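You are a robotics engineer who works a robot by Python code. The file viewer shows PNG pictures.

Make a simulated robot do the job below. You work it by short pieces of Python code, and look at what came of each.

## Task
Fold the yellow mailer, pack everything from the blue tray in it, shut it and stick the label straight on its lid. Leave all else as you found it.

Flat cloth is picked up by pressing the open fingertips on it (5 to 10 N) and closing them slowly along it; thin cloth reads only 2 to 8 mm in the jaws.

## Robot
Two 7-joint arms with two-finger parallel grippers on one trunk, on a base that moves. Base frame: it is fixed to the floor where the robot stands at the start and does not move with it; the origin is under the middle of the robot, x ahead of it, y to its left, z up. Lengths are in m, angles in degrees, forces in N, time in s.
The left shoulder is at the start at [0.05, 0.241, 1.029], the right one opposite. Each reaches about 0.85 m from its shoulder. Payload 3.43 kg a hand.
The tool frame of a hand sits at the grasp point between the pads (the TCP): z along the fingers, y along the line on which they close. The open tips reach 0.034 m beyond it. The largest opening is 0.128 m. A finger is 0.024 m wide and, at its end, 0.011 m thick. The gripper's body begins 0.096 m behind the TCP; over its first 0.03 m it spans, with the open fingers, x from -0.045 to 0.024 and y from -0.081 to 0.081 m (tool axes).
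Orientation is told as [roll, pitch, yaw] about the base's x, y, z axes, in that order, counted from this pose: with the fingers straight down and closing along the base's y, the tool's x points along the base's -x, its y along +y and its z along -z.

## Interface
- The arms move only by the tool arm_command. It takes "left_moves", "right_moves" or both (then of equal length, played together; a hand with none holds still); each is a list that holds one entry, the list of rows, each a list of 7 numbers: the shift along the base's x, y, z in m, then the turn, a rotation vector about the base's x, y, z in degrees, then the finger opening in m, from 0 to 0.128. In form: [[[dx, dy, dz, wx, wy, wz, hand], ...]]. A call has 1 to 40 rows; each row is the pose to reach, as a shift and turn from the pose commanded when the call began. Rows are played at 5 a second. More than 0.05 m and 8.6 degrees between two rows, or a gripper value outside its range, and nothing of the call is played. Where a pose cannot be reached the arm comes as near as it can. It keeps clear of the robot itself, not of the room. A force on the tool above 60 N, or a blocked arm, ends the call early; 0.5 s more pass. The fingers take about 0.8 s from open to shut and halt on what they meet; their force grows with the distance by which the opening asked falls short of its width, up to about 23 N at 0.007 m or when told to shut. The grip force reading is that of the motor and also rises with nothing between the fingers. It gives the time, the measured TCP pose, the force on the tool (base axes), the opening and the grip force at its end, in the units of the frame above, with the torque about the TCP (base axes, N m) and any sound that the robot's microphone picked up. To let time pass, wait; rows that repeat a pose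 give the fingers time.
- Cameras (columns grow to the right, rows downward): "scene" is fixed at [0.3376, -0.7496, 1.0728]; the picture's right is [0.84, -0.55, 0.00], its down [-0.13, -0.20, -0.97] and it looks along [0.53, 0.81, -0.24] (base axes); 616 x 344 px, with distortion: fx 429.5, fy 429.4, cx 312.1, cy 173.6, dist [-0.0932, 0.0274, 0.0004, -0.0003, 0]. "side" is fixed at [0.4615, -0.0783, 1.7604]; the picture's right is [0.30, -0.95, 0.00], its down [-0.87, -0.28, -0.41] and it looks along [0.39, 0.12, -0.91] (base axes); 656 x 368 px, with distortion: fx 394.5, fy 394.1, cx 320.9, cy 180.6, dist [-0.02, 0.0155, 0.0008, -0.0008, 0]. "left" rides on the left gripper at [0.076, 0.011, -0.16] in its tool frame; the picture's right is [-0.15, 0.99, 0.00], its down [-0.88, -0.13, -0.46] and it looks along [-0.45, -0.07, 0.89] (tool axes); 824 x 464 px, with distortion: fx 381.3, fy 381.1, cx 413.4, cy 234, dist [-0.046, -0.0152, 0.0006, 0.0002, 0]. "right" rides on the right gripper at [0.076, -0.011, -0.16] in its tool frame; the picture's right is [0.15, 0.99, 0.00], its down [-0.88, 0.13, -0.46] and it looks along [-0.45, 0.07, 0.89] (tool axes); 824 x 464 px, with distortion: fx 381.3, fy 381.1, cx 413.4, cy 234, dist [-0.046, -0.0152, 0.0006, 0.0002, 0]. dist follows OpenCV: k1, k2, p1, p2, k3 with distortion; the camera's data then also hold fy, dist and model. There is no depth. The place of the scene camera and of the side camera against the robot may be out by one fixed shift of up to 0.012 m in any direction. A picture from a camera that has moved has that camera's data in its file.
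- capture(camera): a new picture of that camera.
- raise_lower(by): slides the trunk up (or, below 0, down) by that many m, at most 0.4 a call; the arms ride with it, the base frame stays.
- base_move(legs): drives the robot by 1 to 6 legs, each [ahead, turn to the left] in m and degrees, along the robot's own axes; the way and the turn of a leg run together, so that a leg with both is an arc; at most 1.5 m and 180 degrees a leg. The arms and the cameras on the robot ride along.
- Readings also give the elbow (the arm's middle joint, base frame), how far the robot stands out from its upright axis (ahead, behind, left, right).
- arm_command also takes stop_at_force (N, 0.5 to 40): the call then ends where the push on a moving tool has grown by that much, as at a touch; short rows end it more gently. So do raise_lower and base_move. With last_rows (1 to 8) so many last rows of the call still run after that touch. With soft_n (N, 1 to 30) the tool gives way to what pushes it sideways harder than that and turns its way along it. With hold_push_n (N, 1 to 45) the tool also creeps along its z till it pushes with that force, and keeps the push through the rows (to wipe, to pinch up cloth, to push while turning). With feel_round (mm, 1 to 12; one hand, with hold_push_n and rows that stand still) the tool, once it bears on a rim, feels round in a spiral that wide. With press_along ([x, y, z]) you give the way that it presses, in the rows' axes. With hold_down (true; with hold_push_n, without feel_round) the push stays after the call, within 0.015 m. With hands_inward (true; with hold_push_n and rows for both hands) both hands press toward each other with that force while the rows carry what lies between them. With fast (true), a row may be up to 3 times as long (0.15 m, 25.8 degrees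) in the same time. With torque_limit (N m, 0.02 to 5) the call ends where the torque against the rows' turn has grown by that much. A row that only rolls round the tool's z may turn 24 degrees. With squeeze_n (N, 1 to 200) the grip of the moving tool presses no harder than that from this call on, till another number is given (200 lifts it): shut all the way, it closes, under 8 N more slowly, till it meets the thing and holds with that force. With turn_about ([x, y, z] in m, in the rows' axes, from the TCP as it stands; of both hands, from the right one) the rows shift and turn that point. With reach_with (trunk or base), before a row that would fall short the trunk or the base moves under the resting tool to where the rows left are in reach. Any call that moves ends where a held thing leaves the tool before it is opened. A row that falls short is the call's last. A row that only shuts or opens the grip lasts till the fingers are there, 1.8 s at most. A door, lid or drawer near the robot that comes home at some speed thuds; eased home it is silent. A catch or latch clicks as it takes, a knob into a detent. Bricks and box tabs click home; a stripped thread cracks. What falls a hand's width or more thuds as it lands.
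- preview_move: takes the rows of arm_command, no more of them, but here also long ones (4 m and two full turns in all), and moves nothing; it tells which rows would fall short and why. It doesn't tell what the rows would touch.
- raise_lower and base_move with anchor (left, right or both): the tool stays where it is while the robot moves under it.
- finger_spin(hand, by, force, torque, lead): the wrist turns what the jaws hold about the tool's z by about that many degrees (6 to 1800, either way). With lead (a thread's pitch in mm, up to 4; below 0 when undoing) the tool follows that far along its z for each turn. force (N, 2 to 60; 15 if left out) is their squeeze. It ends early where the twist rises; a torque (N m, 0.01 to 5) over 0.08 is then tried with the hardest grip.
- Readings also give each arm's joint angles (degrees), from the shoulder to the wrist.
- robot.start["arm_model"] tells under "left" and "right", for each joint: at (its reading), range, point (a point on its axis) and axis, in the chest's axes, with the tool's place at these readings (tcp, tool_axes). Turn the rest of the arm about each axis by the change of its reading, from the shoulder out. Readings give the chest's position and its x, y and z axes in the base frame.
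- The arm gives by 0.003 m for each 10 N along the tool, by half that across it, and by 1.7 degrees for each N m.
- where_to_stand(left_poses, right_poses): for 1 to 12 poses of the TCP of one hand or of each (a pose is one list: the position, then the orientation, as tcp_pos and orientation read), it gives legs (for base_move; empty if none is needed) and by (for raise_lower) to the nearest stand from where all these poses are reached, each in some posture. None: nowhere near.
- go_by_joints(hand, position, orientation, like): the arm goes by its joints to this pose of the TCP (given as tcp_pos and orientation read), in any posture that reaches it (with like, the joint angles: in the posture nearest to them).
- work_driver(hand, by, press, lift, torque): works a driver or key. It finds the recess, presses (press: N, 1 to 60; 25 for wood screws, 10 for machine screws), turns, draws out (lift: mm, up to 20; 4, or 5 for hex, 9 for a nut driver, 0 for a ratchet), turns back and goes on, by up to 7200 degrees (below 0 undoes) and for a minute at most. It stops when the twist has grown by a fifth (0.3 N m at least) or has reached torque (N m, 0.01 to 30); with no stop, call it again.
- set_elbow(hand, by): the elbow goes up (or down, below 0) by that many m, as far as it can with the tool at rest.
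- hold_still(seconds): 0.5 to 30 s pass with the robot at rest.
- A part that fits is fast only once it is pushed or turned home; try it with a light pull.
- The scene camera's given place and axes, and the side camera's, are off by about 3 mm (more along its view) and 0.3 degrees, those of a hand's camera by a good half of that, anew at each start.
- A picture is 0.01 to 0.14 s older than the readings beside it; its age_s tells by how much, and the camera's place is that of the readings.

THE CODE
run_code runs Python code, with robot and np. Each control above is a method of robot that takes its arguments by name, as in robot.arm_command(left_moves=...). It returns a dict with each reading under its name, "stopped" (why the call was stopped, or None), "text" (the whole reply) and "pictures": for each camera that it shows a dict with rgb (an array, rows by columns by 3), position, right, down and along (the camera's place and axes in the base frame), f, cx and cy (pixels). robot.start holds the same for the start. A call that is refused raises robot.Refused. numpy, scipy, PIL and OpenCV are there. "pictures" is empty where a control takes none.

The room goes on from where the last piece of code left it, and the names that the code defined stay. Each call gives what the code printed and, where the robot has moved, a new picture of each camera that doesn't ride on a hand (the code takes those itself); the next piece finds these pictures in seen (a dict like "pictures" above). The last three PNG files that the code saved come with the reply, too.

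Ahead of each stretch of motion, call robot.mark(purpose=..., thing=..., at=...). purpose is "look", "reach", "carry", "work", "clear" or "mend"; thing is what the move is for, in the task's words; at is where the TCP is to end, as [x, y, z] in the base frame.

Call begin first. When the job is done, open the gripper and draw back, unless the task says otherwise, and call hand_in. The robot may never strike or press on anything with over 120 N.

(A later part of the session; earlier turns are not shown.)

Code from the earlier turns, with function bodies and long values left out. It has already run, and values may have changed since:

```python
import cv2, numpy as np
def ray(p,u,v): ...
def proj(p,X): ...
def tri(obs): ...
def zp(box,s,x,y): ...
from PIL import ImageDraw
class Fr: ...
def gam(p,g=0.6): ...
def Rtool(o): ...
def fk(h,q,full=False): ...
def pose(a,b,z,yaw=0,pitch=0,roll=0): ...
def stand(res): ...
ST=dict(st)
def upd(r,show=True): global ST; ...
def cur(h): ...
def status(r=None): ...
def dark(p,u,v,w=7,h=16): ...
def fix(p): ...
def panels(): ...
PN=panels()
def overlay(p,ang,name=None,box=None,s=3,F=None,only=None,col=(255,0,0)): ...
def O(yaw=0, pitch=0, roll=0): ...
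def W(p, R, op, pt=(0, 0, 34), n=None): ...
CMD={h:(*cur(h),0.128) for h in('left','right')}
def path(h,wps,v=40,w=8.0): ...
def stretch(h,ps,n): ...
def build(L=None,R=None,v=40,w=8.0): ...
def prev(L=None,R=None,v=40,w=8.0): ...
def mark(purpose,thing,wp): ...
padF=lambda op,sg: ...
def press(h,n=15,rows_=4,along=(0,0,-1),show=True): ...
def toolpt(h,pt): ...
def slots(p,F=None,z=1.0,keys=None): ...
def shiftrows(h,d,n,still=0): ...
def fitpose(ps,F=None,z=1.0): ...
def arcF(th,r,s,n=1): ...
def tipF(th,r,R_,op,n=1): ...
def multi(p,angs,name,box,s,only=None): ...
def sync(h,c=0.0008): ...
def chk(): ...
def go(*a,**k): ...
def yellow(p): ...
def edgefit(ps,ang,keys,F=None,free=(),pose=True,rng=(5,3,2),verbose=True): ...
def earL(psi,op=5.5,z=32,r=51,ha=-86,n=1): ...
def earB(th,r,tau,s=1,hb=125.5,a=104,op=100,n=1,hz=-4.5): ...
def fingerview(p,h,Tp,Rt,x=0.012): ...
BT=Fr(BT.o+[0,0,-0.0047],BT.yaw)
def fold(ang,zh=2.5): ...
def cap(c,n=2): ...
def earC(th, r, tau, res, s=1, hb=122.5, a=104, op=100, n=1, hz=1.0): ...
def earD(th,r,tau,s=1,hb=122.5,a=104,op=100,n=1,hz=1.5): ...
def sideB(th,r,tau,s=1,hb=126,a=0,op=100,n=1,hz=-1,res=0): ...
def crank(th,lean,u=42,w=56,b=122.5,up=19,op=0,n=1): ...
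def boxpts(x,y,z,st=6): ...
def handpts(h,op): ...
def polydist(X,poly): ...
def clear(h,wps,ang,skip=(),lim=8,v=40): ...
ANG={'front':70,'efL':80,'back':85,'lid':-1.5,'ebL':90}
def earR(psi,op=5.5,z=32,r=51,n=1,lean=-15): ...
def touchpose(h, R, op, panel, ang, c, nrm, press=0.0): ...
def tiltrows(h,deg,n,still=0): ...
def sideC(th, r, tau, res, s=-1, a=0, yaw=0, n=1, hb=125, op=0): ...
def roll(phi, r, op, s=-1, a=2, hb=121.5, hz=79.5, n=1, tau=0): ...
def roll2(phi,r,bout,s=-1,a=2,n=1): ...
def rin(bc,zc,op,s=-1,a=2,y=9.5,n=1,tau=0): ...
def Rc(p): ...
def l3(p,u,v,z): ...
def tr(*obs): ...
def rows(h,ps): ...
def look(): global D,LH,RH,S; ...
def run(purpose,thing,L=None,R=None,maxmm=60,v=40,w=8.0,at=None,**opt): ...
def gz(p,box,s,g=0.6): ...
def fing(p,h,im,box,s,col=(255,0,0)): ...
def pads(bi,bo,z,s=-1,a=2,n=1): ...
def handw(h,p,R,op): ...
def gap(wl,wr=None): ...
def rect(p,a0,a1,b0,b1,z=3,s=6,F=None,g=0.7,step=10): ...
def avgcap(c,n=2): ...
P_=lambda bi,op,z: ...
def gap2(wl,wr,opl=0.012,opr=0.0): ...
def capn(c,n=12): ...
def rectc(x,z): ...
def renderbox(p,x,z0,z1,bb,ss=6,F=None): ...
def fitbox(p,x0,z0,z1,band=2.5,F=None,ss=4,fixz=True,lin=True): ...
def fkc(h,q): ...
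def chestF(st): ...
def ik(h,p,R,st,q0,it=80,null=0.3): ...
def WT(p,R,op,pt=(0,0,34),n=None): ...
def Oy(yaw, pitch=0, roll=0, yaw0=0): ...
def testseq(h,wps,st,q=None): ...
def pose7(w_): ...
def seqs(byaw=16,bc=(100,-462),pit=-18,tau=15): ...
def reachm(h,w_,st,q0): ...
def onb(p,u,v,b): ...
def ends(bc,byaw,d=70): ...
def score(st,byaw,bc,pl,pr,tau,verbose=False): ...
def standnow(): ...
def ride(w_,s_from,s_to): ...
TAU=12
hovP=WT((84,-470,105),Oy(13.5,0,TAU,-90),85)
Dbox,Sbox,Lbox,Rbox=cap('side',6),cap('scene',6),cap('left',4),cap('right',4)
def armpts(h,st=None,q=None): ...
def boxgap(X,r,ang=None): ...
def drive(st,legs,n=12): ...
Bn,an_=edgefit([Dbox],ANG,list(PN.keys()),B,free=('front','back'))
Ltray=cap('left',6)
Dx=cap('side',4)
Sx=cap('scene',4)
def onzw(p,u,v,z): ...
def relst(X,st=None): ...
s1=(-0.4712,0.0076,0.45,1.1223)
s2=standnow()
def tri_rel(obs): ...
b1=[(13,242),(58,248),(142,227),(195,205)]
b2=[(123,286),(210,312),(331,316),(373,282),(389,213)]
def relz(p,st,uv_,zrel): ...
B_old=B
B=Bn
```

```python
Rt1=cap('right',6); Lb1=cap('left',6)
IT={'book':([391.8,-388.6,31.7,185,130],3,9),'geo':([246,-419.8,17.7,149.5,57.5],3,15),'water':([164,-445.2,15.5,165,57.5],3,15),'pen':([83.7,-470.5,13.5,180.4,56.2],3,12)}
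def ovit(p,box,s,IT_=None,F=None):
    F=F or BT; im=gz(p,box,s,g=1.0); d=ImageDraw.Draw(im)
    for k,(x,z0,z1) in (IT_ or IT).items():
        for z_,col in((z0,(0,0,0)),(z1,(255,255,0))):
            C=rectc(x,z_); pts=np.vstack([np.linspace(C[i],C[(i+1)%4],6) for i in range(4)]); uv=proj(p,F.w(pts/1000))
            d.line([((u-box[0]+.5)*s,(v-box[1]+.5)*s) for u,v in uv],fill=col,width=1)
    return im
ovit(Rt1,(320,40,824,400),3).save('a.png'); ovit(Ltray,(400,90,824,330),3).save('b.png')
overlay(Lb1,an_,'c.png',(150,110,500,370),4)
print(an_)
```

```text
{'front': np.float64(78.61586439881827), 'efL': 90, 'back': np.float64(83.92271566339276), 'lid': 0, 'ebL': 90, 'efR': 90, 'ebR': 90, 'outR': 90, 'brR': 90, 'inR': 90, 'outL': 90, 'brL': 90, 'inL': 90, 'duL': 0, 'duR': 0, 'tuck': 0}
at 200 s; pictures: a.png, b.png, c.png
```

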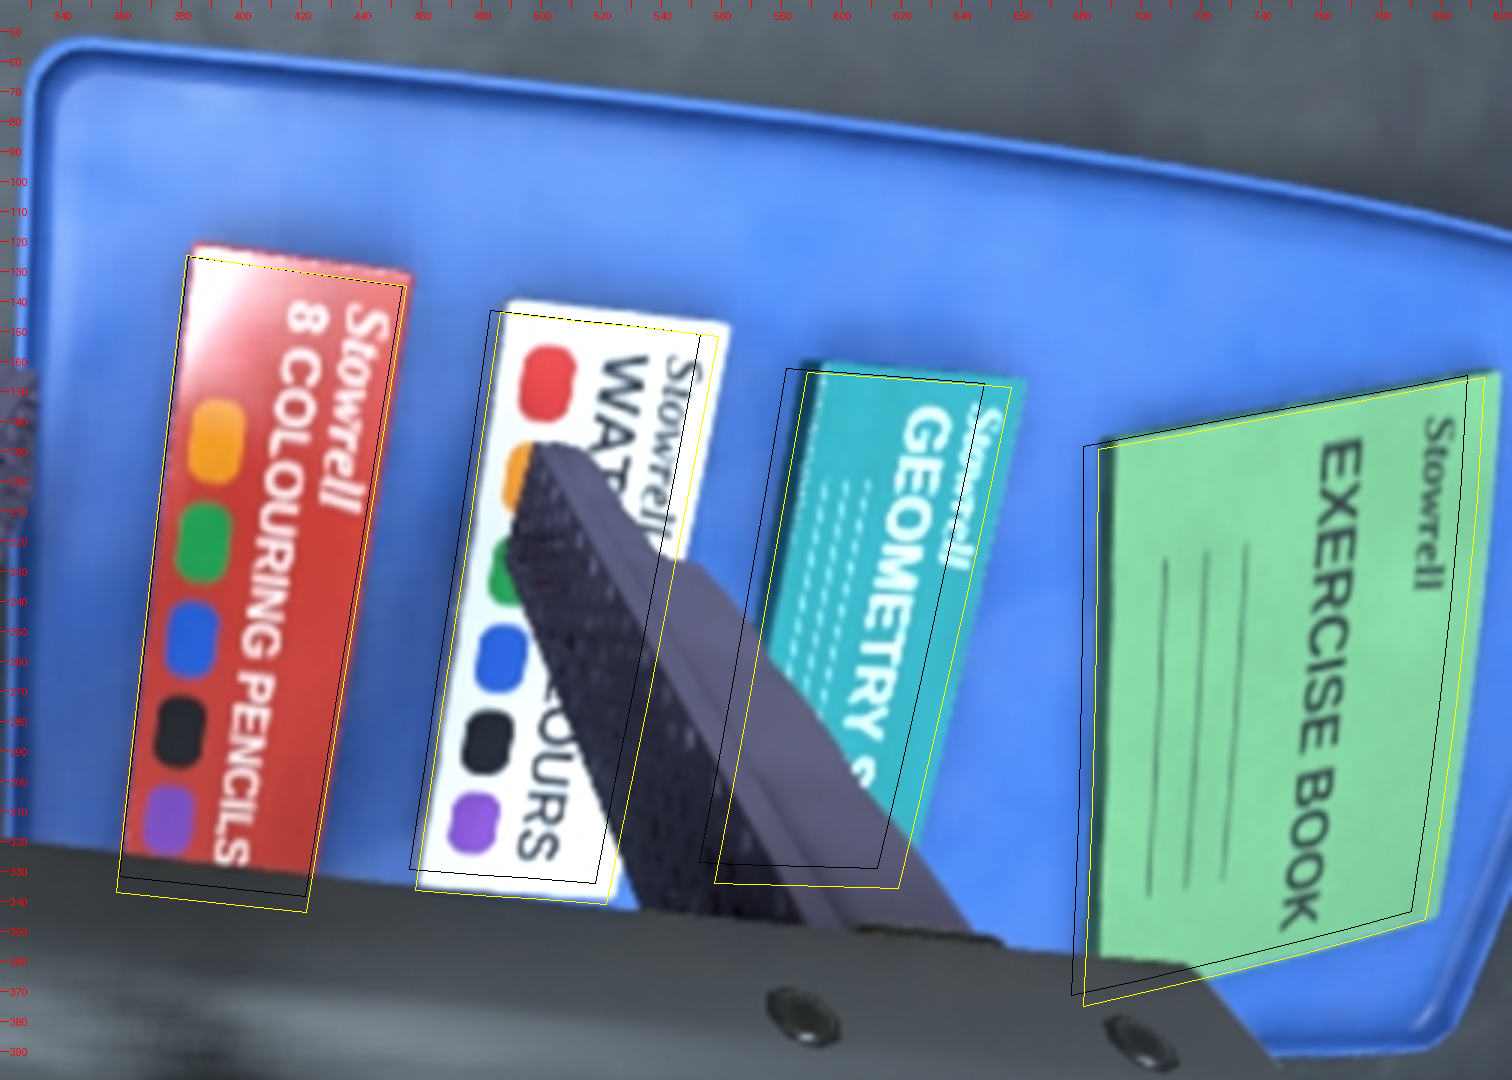

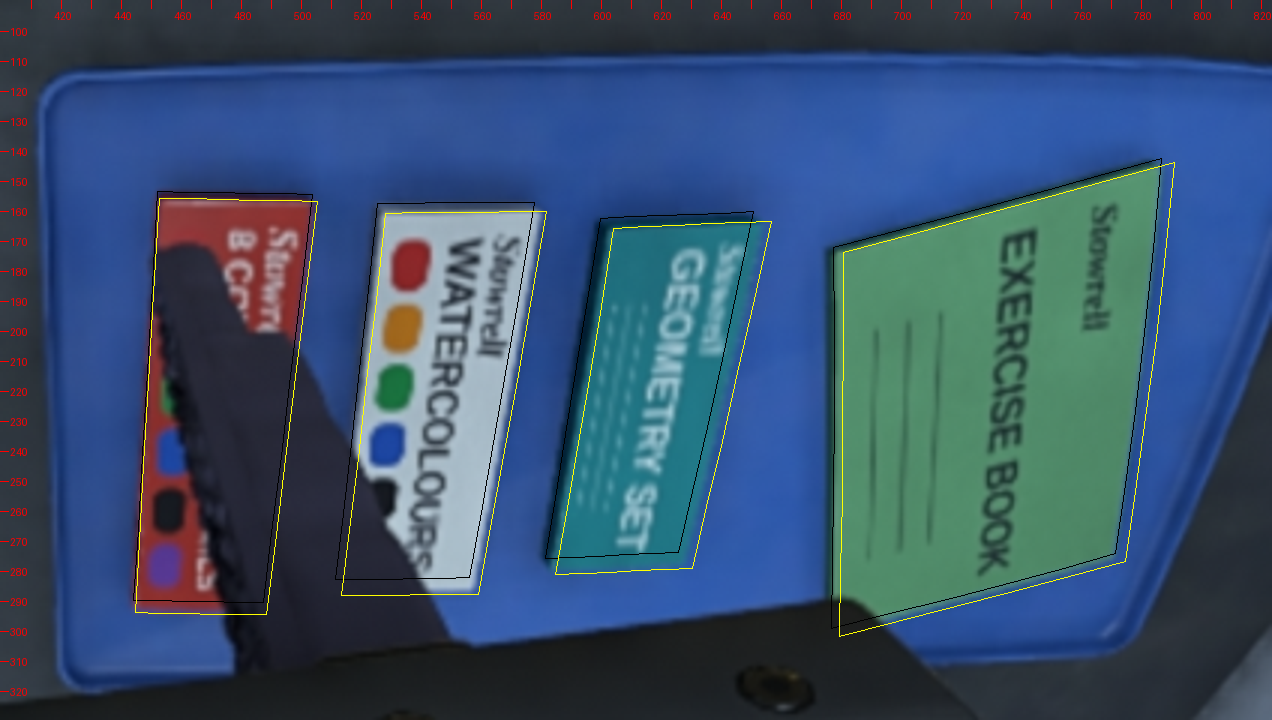

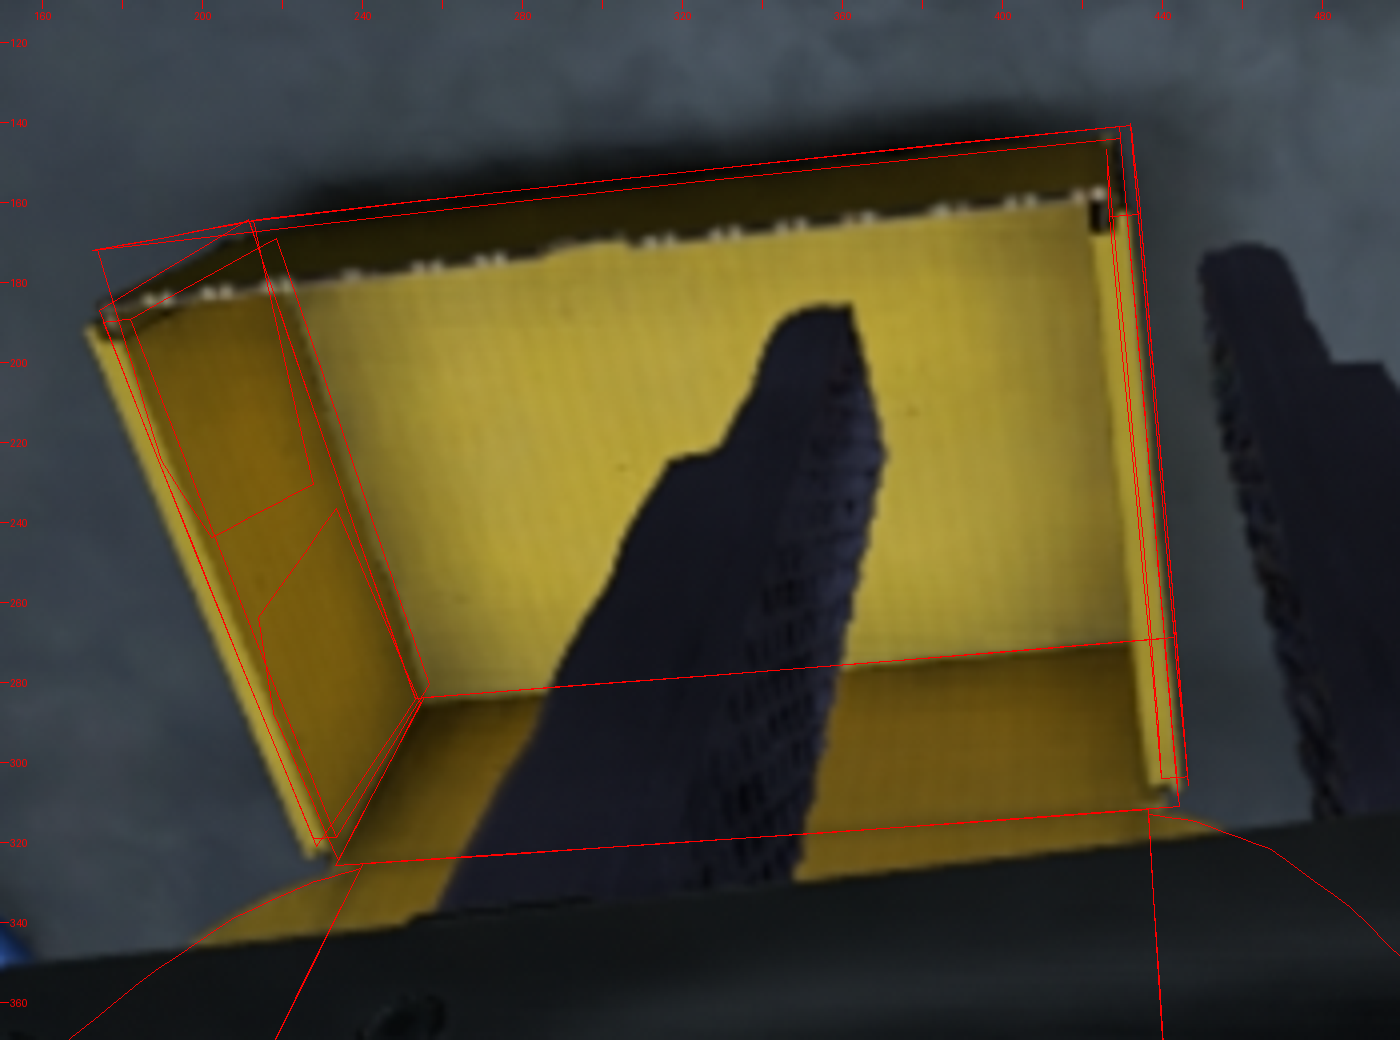

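```python
ANG.update(front=88,back=85)
B,an_=edgefit([Dbox,Lb1,Rbox],ANG,[k for k in PN if k not in('efL','efR','ebL','ebR','inL','inR','floor')],B_old,free=('front','back'))
ANG.update(front=an_['front'],back=an_['back'])
def tipT(h):
    p,R=cur(h); return (BT.l(p+R[:,2]*0.034)*1000).round(1)
RP=Oy(13.5,0,TAU,-90); cP=np.array([84.7,-469.0])
Rw=[WT((*(cP+[0,3]),45),RP,74,n=2),WT((*cP,21),RP,72,n=2)]
Lw=[W((-100,195,219),O(0,0,0),45)]
r=run('reach','colouring pencils',L=Lw,R=Rw,maxmm=120)
print(tipT('right')); RH=cap('right',3); ovit(RH,(200,0,700,400),2).save('a.png')
```

```text
edgefit [-1.4  3.7 -0.5 87.3 84.2] n [238, 108, 15] med 0.37 | in BT [-14.4   2.6   0. ] 2.75
4 rows
t 201.1 stopped: None
  > left joints allow a turn about the tool's z of: [30.0, -300.0]
  > right joints allow a turn about the tool's z of: [230.0, -100.0]
  > stops so far: 2, the hardest at 68 N
  left tcp [-99.8 196.2 253.3] tip [-99.8 196.1 219.3] rpy [-0.1  0.  -0. ] F [-0.   0.2  0.7] M [ 0.04 -0.03  0.01] op 0.0461 0.1 q [119.5, 84.7, -88.4, 127.2, -67.9, 112.4, -135.8]
  right tcp [  78.7 -480.8   53.8] tip [  77.3 -473.9   20.5] rpy [ -0.1  11.9 -79.3] F [ 0.   0.9 -0.2] M [0. 0. 0.] op 0.0729 0.0 q [58.6, 64.8, -60.4, 100.3, -91.6, 88.3, -66.2]
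[  85.6 -467.1   20.5]
at 201 s; pictures: scene, side, a.png
```

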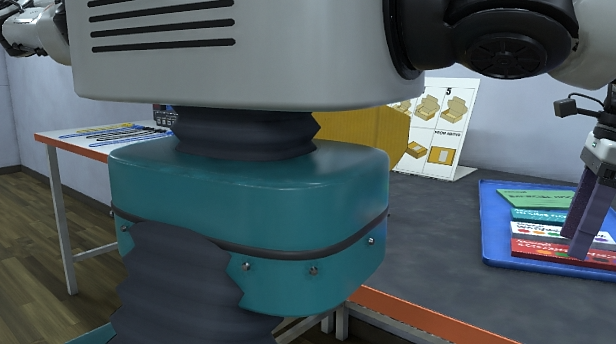

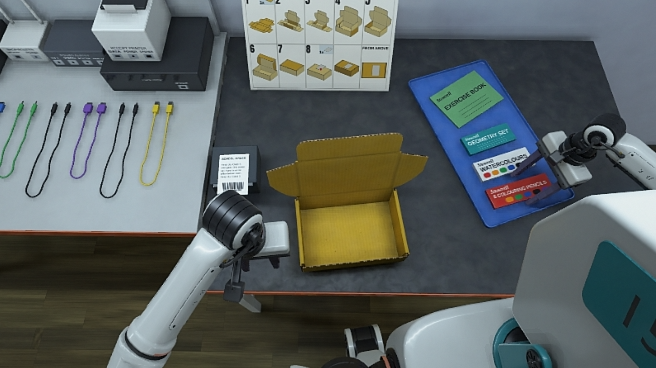

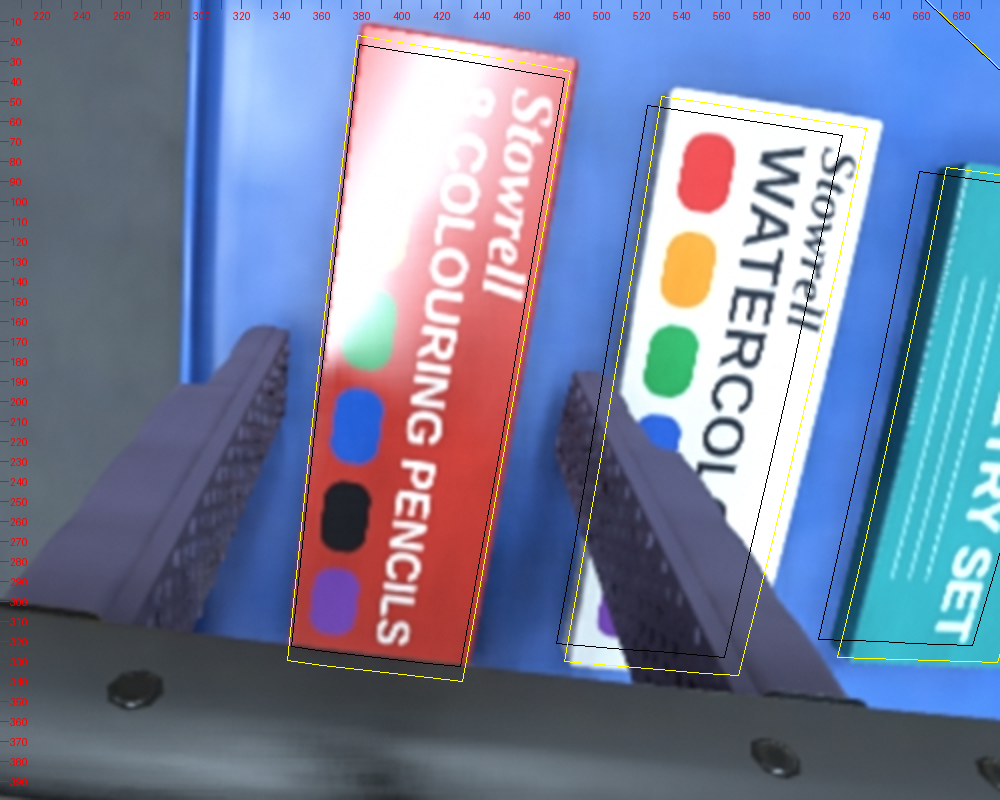

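```python
def grab(h,thing,depth,op,force=4,up=1.5):
    o=float(CMD[h][2]); n=max(2,int(np.ceil(depth/5)))
    rws=[[0,0,-depth/1000*i/n,0,0,0,o] for i in range(1,n+1)]+[[0,0,(-depth+up)/1000,0,0,0,o],[0,0,(-depth+up)/1000,0,0,0,op/1000]]
    robot.mark(purpose='reach',thing=thing,at=[float(x) for x in CMD[h][0]+[0,0,-depth/1000+0.004]])
    r=upd(robot.arm_command(**{h+'_moves':[rws]},stop_at_force=force,last_rows=2)); CMD[h]=(cur(h)[0],CMD[h][1],op/1000); print(tipT(h)); return r
r=grab('right','colouring pencils',20,40)
RH=cap('right',3); ovit(RH,(200,0,700,400),2).save('a.png')
```

```text
t 203.4 stopped: None
  > right joints allow a turn about the tool's z of: [240.0, -100.0]
  > a touch in row 5; it went on from row 6
  > stops so far: 2, the hardest at 68 N
  left tcp [-100.2  196.2  253.2] tip [-100.2  196.2  219.2] rpy [ 0.  0. -0.] F [ 0.7 -0.2  0.4] M [-0.03 -0.03 -0.01] op 0.0461 0.1 q [119.5, 84.7, -88.4, 127.3, -67.9, 112.5, -135.6]
  right tcp [  77.2 -482.    37.5] tip [  75.8 -475.1    4.2] rpy [ -0.1  11.9 -79.3] F [ 0.4 -0.7  0.2] M [-0.01 -0.03 -0.01] op 0.0545 23.2 q [56.9, 64.5, -61.1, 99.7, -92.8, 86.2, -66.8]
[  84.2 -468.4    4.2]
at 203 s; pictures: scene, side, a.png
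```

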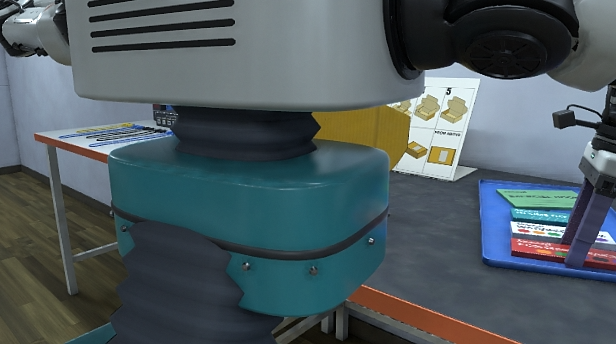

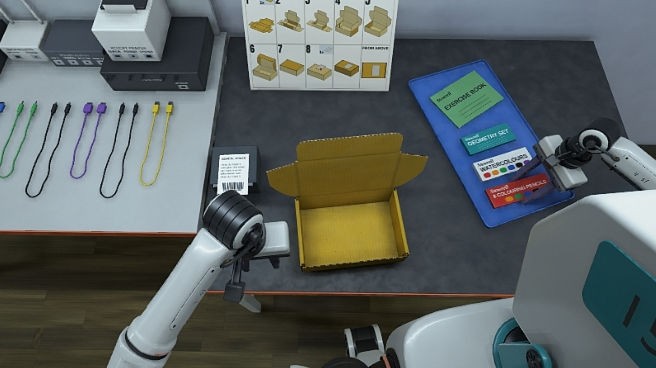

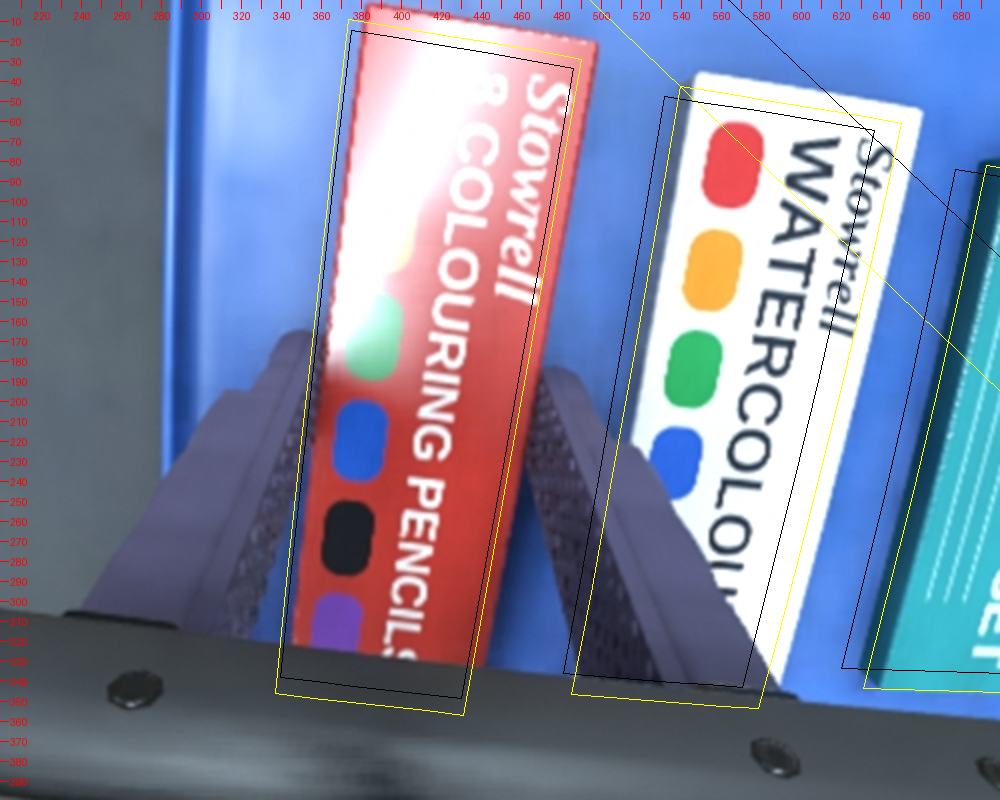

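```python
RB=Oy(0,0,TAU,-90)
def Wc(h,dz,op,n=None): return dict(p=CMD[h][0]+[0,0,dz/1000],R=CMD[h][1],op=op/1000,n=n)
def itemgap(h,wps,half,off=(0,0,0),v=40):
    # smallest distance of a held slab (half sizes in box axes at the end pose) from the mailer's panels
    ps=path(h,wps,v); pe,Re,_=ps[-1]; X=boxpts((-half[0],half[0]),(-half[1],half[1]),(0,half[2]),5)+np.array(off)
    Xt=(Re.T@B.R@X.T).T+[0,0,34]; out=[]; polys=fold(ANG,1.5)[0]
    for p,R,o in ps:
        Xb=B.l(p+(R@Xt.T).T/1000)*1000; d={k:polydist(Xb,pl).min() for k,pl in polys.items() if k!='floor'}; k=min(d,key=d.get); out.append((k,round(d[k])))
    return out
def carry(zend,op=40,b=-2):
    return [Wc('right',22,op,n=1),W((12,-290,102),Oy(3,0,TAU,-90),op),W((0,-35,104),RB,op),W((2,b,78),RB,op,n=1),W((3,b,zend),RB,op,n=2)]
Rw=carry(13)
clear('right',Rw,ANG,lim=14); print(itemgap('right',Rw,(28,90,9),(0,2,-1)))
prev(R=Rw)
```

```text
row 16 ['body-lid 13']
 row 17 ['fing-floor 8', 'body-lid 9']
[('duR', 227), ('duR', 195), ('duR', 163), ('duR', 133), ('duR', 105), ('duR', 80), ('duR', 65), ('outR', 42), ('brR', 24), ('brR', 24), ('brR', 25), ('brR', 25), ('brR', 25), ('inR', 26), ('inR', 27), ('inL', 26), ('inL', 26)]
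17 rows: every row is in reach
at 203 s; pictures: scene, side
```

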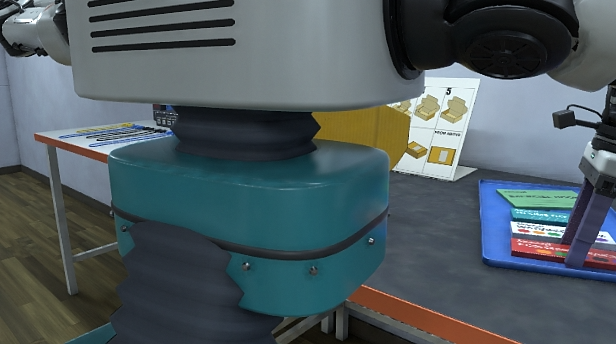

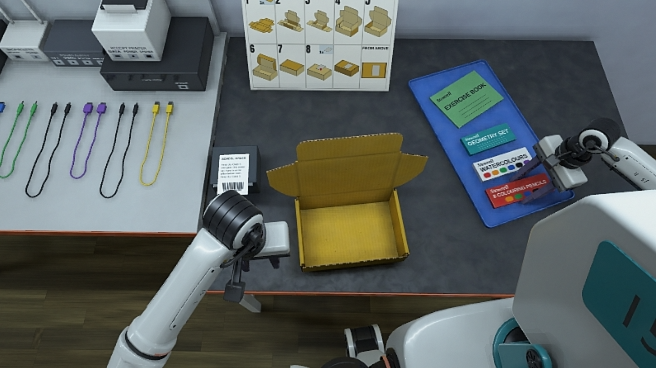

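```python
def carry(zend,op=40,b=-2,a=1.5):
    return [Wc('right',22,op,n=1),W((10,-290,102),Oy(3,0,TAU,-90),op),W((-2,-35,104),RB,op),W((a-1,b,78),RB,op,n=1),W((a,b,zend),RB,op,n=2)]
r=run('carry','colouring pencils',R=carry(13),maxmm=520)
print(ST['right_elbow'],ST['chest position'])
look()
```

```text
17 rows
t 207.3 stopped: None
  > right joints allow a turn about the tool's z of: [180.0, -170.0]
  > stops so far: 2, the hardest at 68 N
  left tcp [-100.2  196.2  253.2] tip [-100.2  196.2  219.2] rpy [ 0.  0. -0.] F [0.2 0.  0.2] M [-0.02  0.01 -0.01] op 0.0461 0.1 q [119.5, 84.7, -88.4, 127.3, -68.0, 112.5, -135.6]
  right tcp [  0.4 -11.4  45. ] tip [ 0.3 -4.3 11.7] rpy [ -0.1  12.  -89.9] F [ 0.1  0.3 -0.8] M [0.01 0.05 0.02] op 0.0545 23.3 q [70.1, -4.5, -81.1, 84.1, -110.6, 85.7, -1.8]
  resync right [-1.1 -2.3 -1.3] 0.15
[0.8746, -0.3968, 1.0202] [0.4824, -0.3687, 1.1238]
at 207 s; pictures: scene, side, h.png
```

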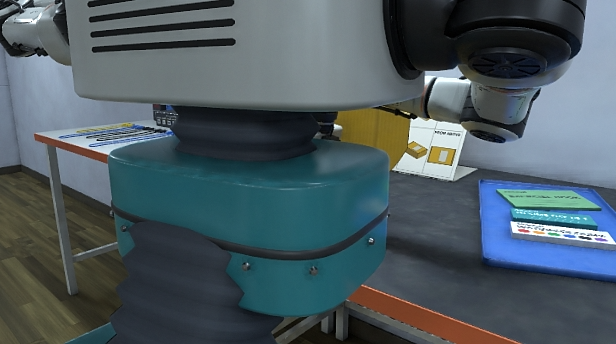

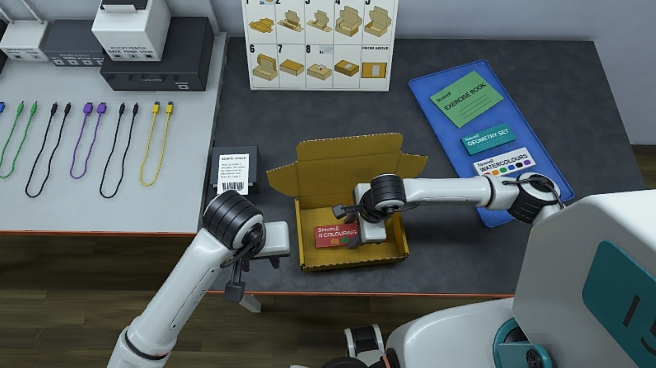

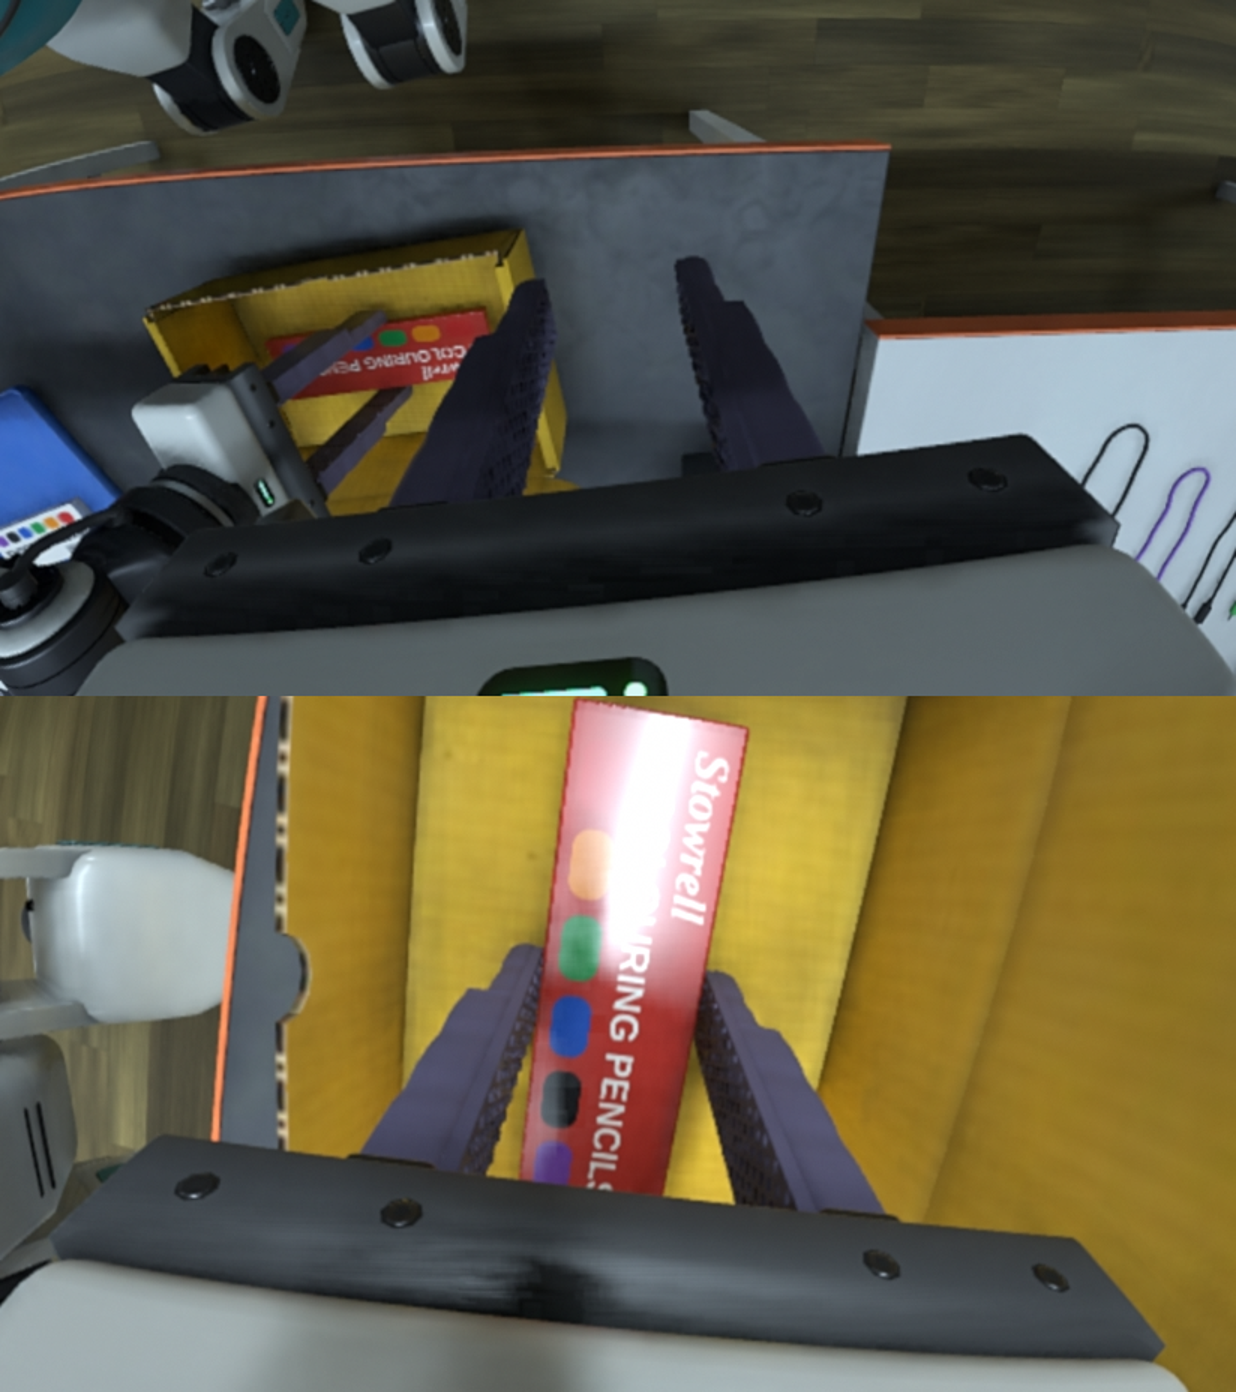

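```python
def setdown(h,thing,depth,op,force=3,dxy=(0,0)):
    o=float(CMD[h][2]); n=max(2,int(np.ceil(depth/5))); e=B.R@np.array([*dxy,0])/1000
    rws=[[e[0]*min(1,2*i/n),e[1]*min(1,2*i/n),-depth/1000*i/n,0,0,0,o] for i in range(1,n+1)]+[[e[0],e[1],-depth/1000,0,0,0,op/1000]]
    robot.mark(purpose='carry',thing=thing,at=[float(x) for x in CMD[h][0]+[0,0,-depth/1000+0.003]])
    r=upd(robot.arm_command(**{h+'_moves':[rws]},stop_at_force=force,last_rows=1)); CMD[h]=(cur(h)[0],CMD[h][1],op/1000); return r
r=setdown('right','colouring pencils',10.5,72,dxy=(1.5,1))
def toitem(c,yaw,z,op=74,z0=104):
    Ri=Oy(yaw,0,TAU,-90)
    return [W((0,-8,60),RB,op,n=1),W((-2,-60,z0),RB,op,n=2),W((5,-230,z0-5),Oy(3,0,TAU,-90),op),WT((c[0]-10,c[1]+15,52),Ri,op),WT((*c,z),Ri,op,n=2)]
cW=np.array([166.0,-443.0])
Rw=toitem(cW,15.5,24); clear('right',Rw,ANG,lim=12); prev(R=Rw)
```

```text
t 208.7 stopped: stopped in row 4 (right hand): the force on the tool changed by as much as was asked; the commanded pose now lies on the row's line, as far along as the tool got
  > right joints allow a turn about the tool's z of: [180.0, -170.0]
  > stops so far: 2, the hardest at 68 N
  > stopped in row 4 (right hand): the force on the tool changed by as much as was asked; the commanded pose now lies on the row's line, as far along as the tool got
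  left tcp [-100.2  196.2  253.1] tip [-100.3  196.2  219.1] rpy [ 0.   0.1 -0. ] F [-0.6 -0.4  0.6] M [-0.01 -0.01 -0.02] op 0.0461 0.1 q [119.5, 84.7, -88.4, 127.3, -68.0, 112.5, -135.6]
  right tcp [ 2.2 -8.4 37.6] tip [ 2.1 -1.4  4.3] rpy [ -0.2  11.9 -89.9] F [-0.4 -0.  -0.6] M [ 0.02 -0.03 -0.01] op 0.0725 0.1 q [69.6, -5.0, -81.6, 82.7, -111.0, 85.0, -2.5]
18 rows: every row is in reach
at 209 s; pictures: scene, side
```

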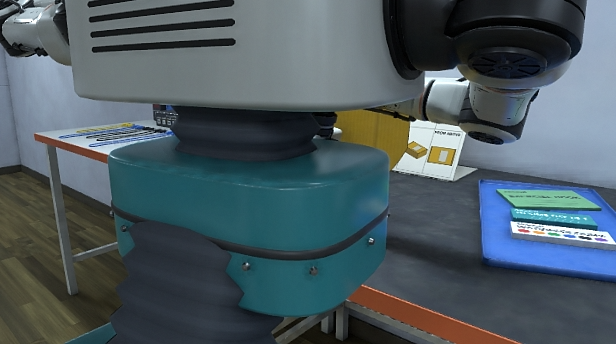

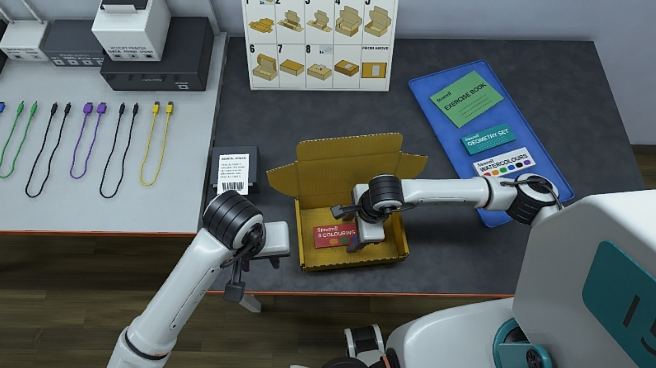

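```python
r=run('reach','watercolours',R=Rw,maxmm=520)
print(tipT('right')); RH=cap('right',4); Rt2=RH
IT.pop('pen',None); ovit(RH,(200,0,824,400),2).save('a.png')
```

```text
18 rows
t 212.7 stopped: None
  > right joints allow a turn about the tool's z of: [250.0, -90.0]
  > stops so far: 2, the hardest at 68 N
  left tcp [-100.2  196.2  253.2] tip [-100.2  196.2  219.2] rpy [ 0.  0. -0.] F [ 1.2 -0.6 -0.5] M [-0.01  0.02  0.02] op 0.0461 0.1 q [119.7, 84.5, -88.3, 127.1, -67.7, 112.7, -135.6]
  right tcp [ 162.3 -460.2   58.7] tip [ 160.6 -453.4   25.4] rpy [ -0.2  11.9 -77.3] F [-0.6 -0.5 -0.6] M [0.01 0.01 0.01] op 0.0745 0.0 q [67.5, 49.0, -63.7, 78.0, -94.6, 92.6, -74.3]
[ 167.8 -442.6   25.4]
at 213 s; pictures: scene, side, a.png
```

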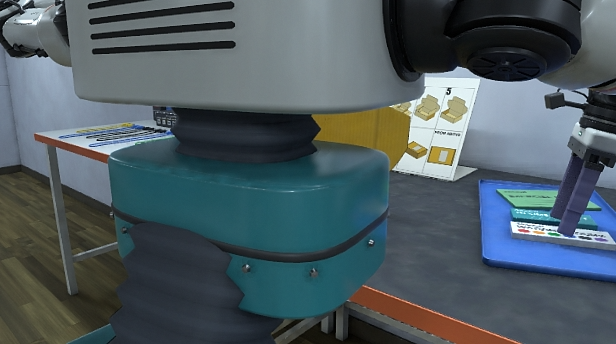

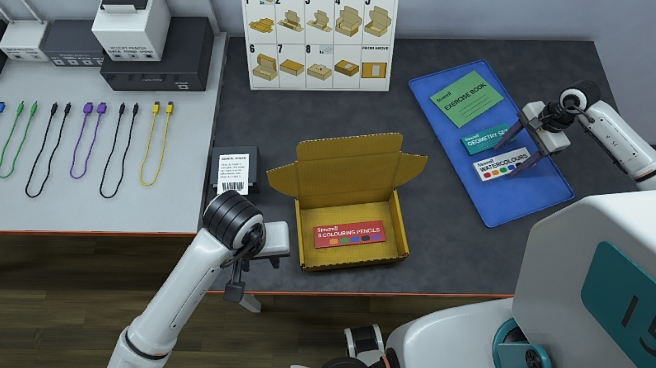

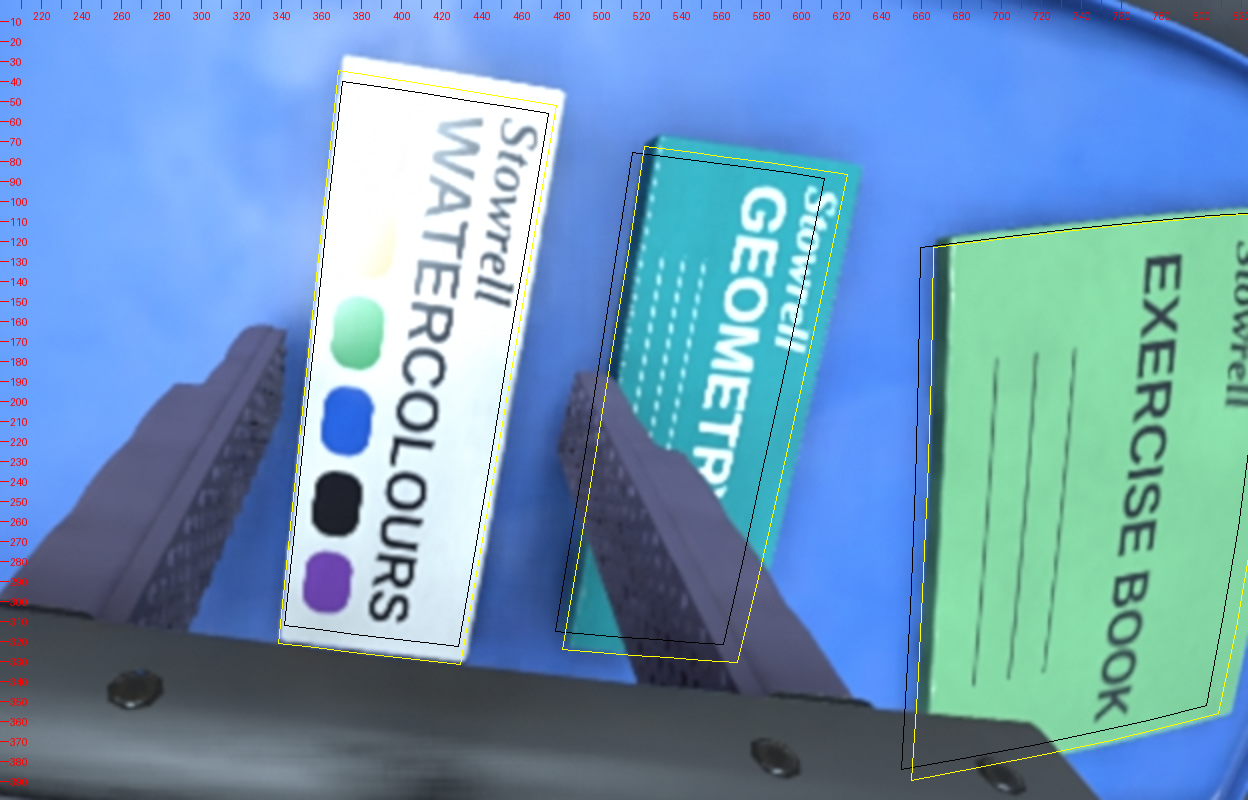

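```python
Ri=Oy(15.5,0,TAU,-90)
r=run('reach','watercolours',R=[WT((165.5,-442.5,4.8),Ri,73,n=2),WT((165.5,-442.5,4.8),Ri,40,n=1)])
print(tipT('right'))
if 0.052<ST['right_opening']<0.06 and ST['right_finger_force']>15:
    zg=tipT('right')[2]
    r=run('carry','watercolours',R=carry(zg+9+9,b=0,a=3),maxmm=520)
    look()
```

```text
3 rows
t 213.9 stopped: None
  > right joints allow a turn about the tool's z of: [250.0, -90.0]
  > stops so far: 2, the hardest at 68 N
  left tcp [-100.2  196.2  253.2] tip [-100.3  196.2  219.2] rpy [ 0.   0.1 -0. ] F [ 0.6  1.2 -0.1] M [ 0.02 -0.02  0.02] op 0.0461 0.2 q [119.7, 84.5, -88.3, 127.1, -67.7, 112.7, -135.6]
  right tcp [ 161.8 -462.    39. ] tip [ 160.3 -455.1    5.7] rpy [  0.1  12.  -77.3] F [-0.  -0.5 -0.1] M [ 0.05 -0.   -0.02] op 0.0574 23.1 q [65.5, 49.2, -64.1, 77.8, -95.3, 90.0, -75.0]
  resync right [ 1.9 -2.   0.9] 0.12
[ 167.6 -444.4    5.7]
17 rows
t 217.7 stopped: None
  > right joints allow a turn about the tool's z of: [180.0, -170.0]
  > stops so far: 2, the hardest at 68 N
  left tcp [-100.1  196.2  253.2] tip [-100.1  196.2  219.2] rpy [ 0.  0. -0.] F [ 0.2 -0.7 -0.2] M [ 0.01 -0.01 -0.04] op 0.0461 0.0 q [119.7, 84.5, -88.3, 127.1, -67.7, 112.7, -135.6]
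  right tcp [ 1.7 -4.6 56.4] tip [ 1.7  2.5 23.1] rpy [ -0.1  12.  -90.1] F [-0.4 -0.8  0. ] M [ 0.01  0.03 -0.03] op 0.0574 22.8 q [72.1, -5.7, -80.7, 83.1, -108.9, 86.4, -1.2]
  resync right [-1.3  2.5 -0.6] 0.13
at 218 s; pictures: scene, side, h.png
```

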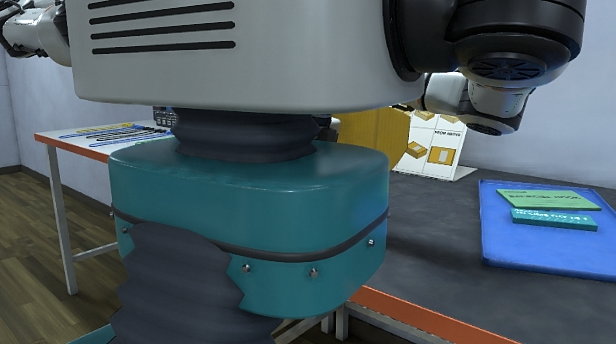

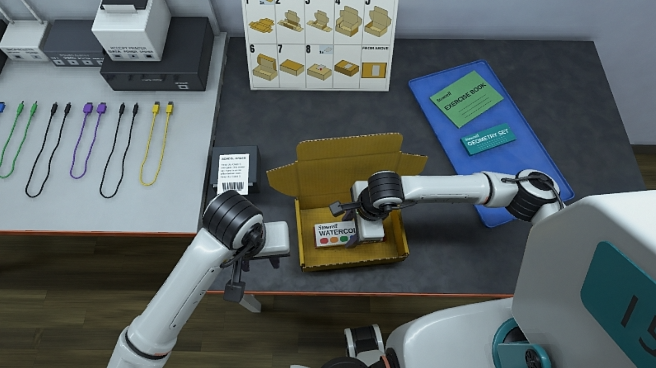

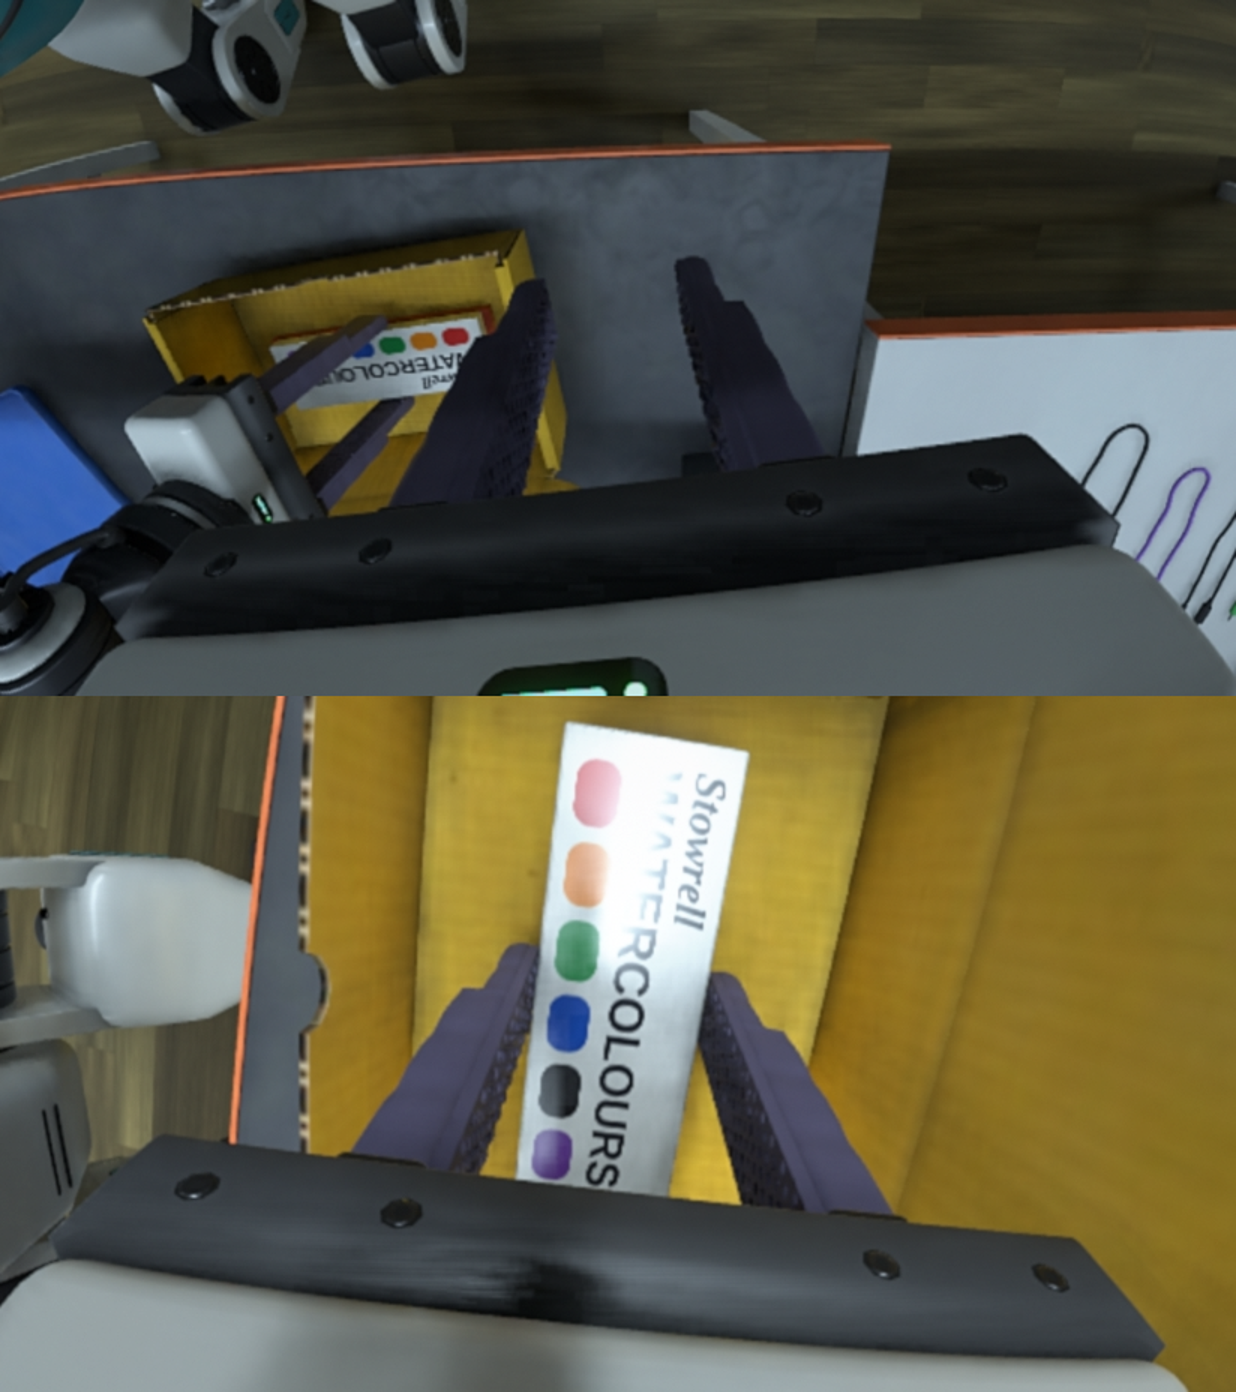

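```python
r=setdown('right','watercolours',12,74,dxy=(1.5,-1.5))
print('stack top before:',round(toolpt('right',(0,0,34))[2]-zg+3,1))
cG=np.array([247.5,-417.0])
Rw=toitem(cG,17.7,25); clear('right',Rw,ANG,lim=12)
r=run('reach','geometry set',R=Rw,maxmm=560)
print(tipT('right')); RH=cap('right',6); Rt3=RH
IT.pop('water',None); ovit(RH,(200,0,824,400),2).save('a.png')
```

```text
t 219.0 stopped: stopped in row 4 (right hand): the force on the tool changed by as much as was asked; the commanded pose now lies on the row's line, as far along as the tool got
  > right joints allow a turn about the tool's z of: [180.0, -170.0]
  > stops so far: 2, the hardest at 68 N
  > stopped in row 4 (right hand): the force on the tool changed by as much as was asked; the commanded pose now lies on the row's line, as far along as the tool got
  left tcp [-100.2  196.2  253.1] tip [-100.3  196.2  219.1] rpy [ 0.   0.1 -0. ] F [0.6 0.2 0.2] M [-0.02 -0.01  0.  ] op 0.0461 0.1 q [119.7, 84.5, -88.3, 127.1, -67.7, 112.7, -135.6]
  right tcp [ 3.5 -7.  49.5] tip [ 3.5  0.1 16.2] rpy [ -0.1  12.  -90.1] F [ 1.1 -0.   0. ] M [-0.01  0.01 -0.03] op 0.0742 0.0 q [71.5, -5.4, -81.3, 82.9, -109.3, 85.6, -1.6]
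stack top before: 13.5
18 rows
t 223.0 stopped: None
  > right joints allow a turn about the tool's z of: [260.0, -80.0]
  > stops so far: 2, the hardest at 68 N
  left tcp [-100.2  196.2  253.2] tip [-100.2  196.2  219.2] rpy [ 0.  0. -0.] F [0.7 0.4 0.2] M [ 0.01 -0.01  0.02] op 0.0461 0.1 q [119.7, 84.5, -88.2, 127.0, -67.6, 112.9, -135.5]
  right tcp [ 241.8 -437.2   58. ] tip [ 239.8 -430.4   24.7] rpy [ -0.2  12.  -75. ] F [-0.7 -0.1  0.2] M [ 0.01  0.01 -0.03] op 0.0742 0.1 q [76.1, 31.1, -67.7, 46.8, -96.9, 92.4, -88.9]
[ 245.8 -415.9   24.7]
at 223 s; pictures: scene, side, a.png
```

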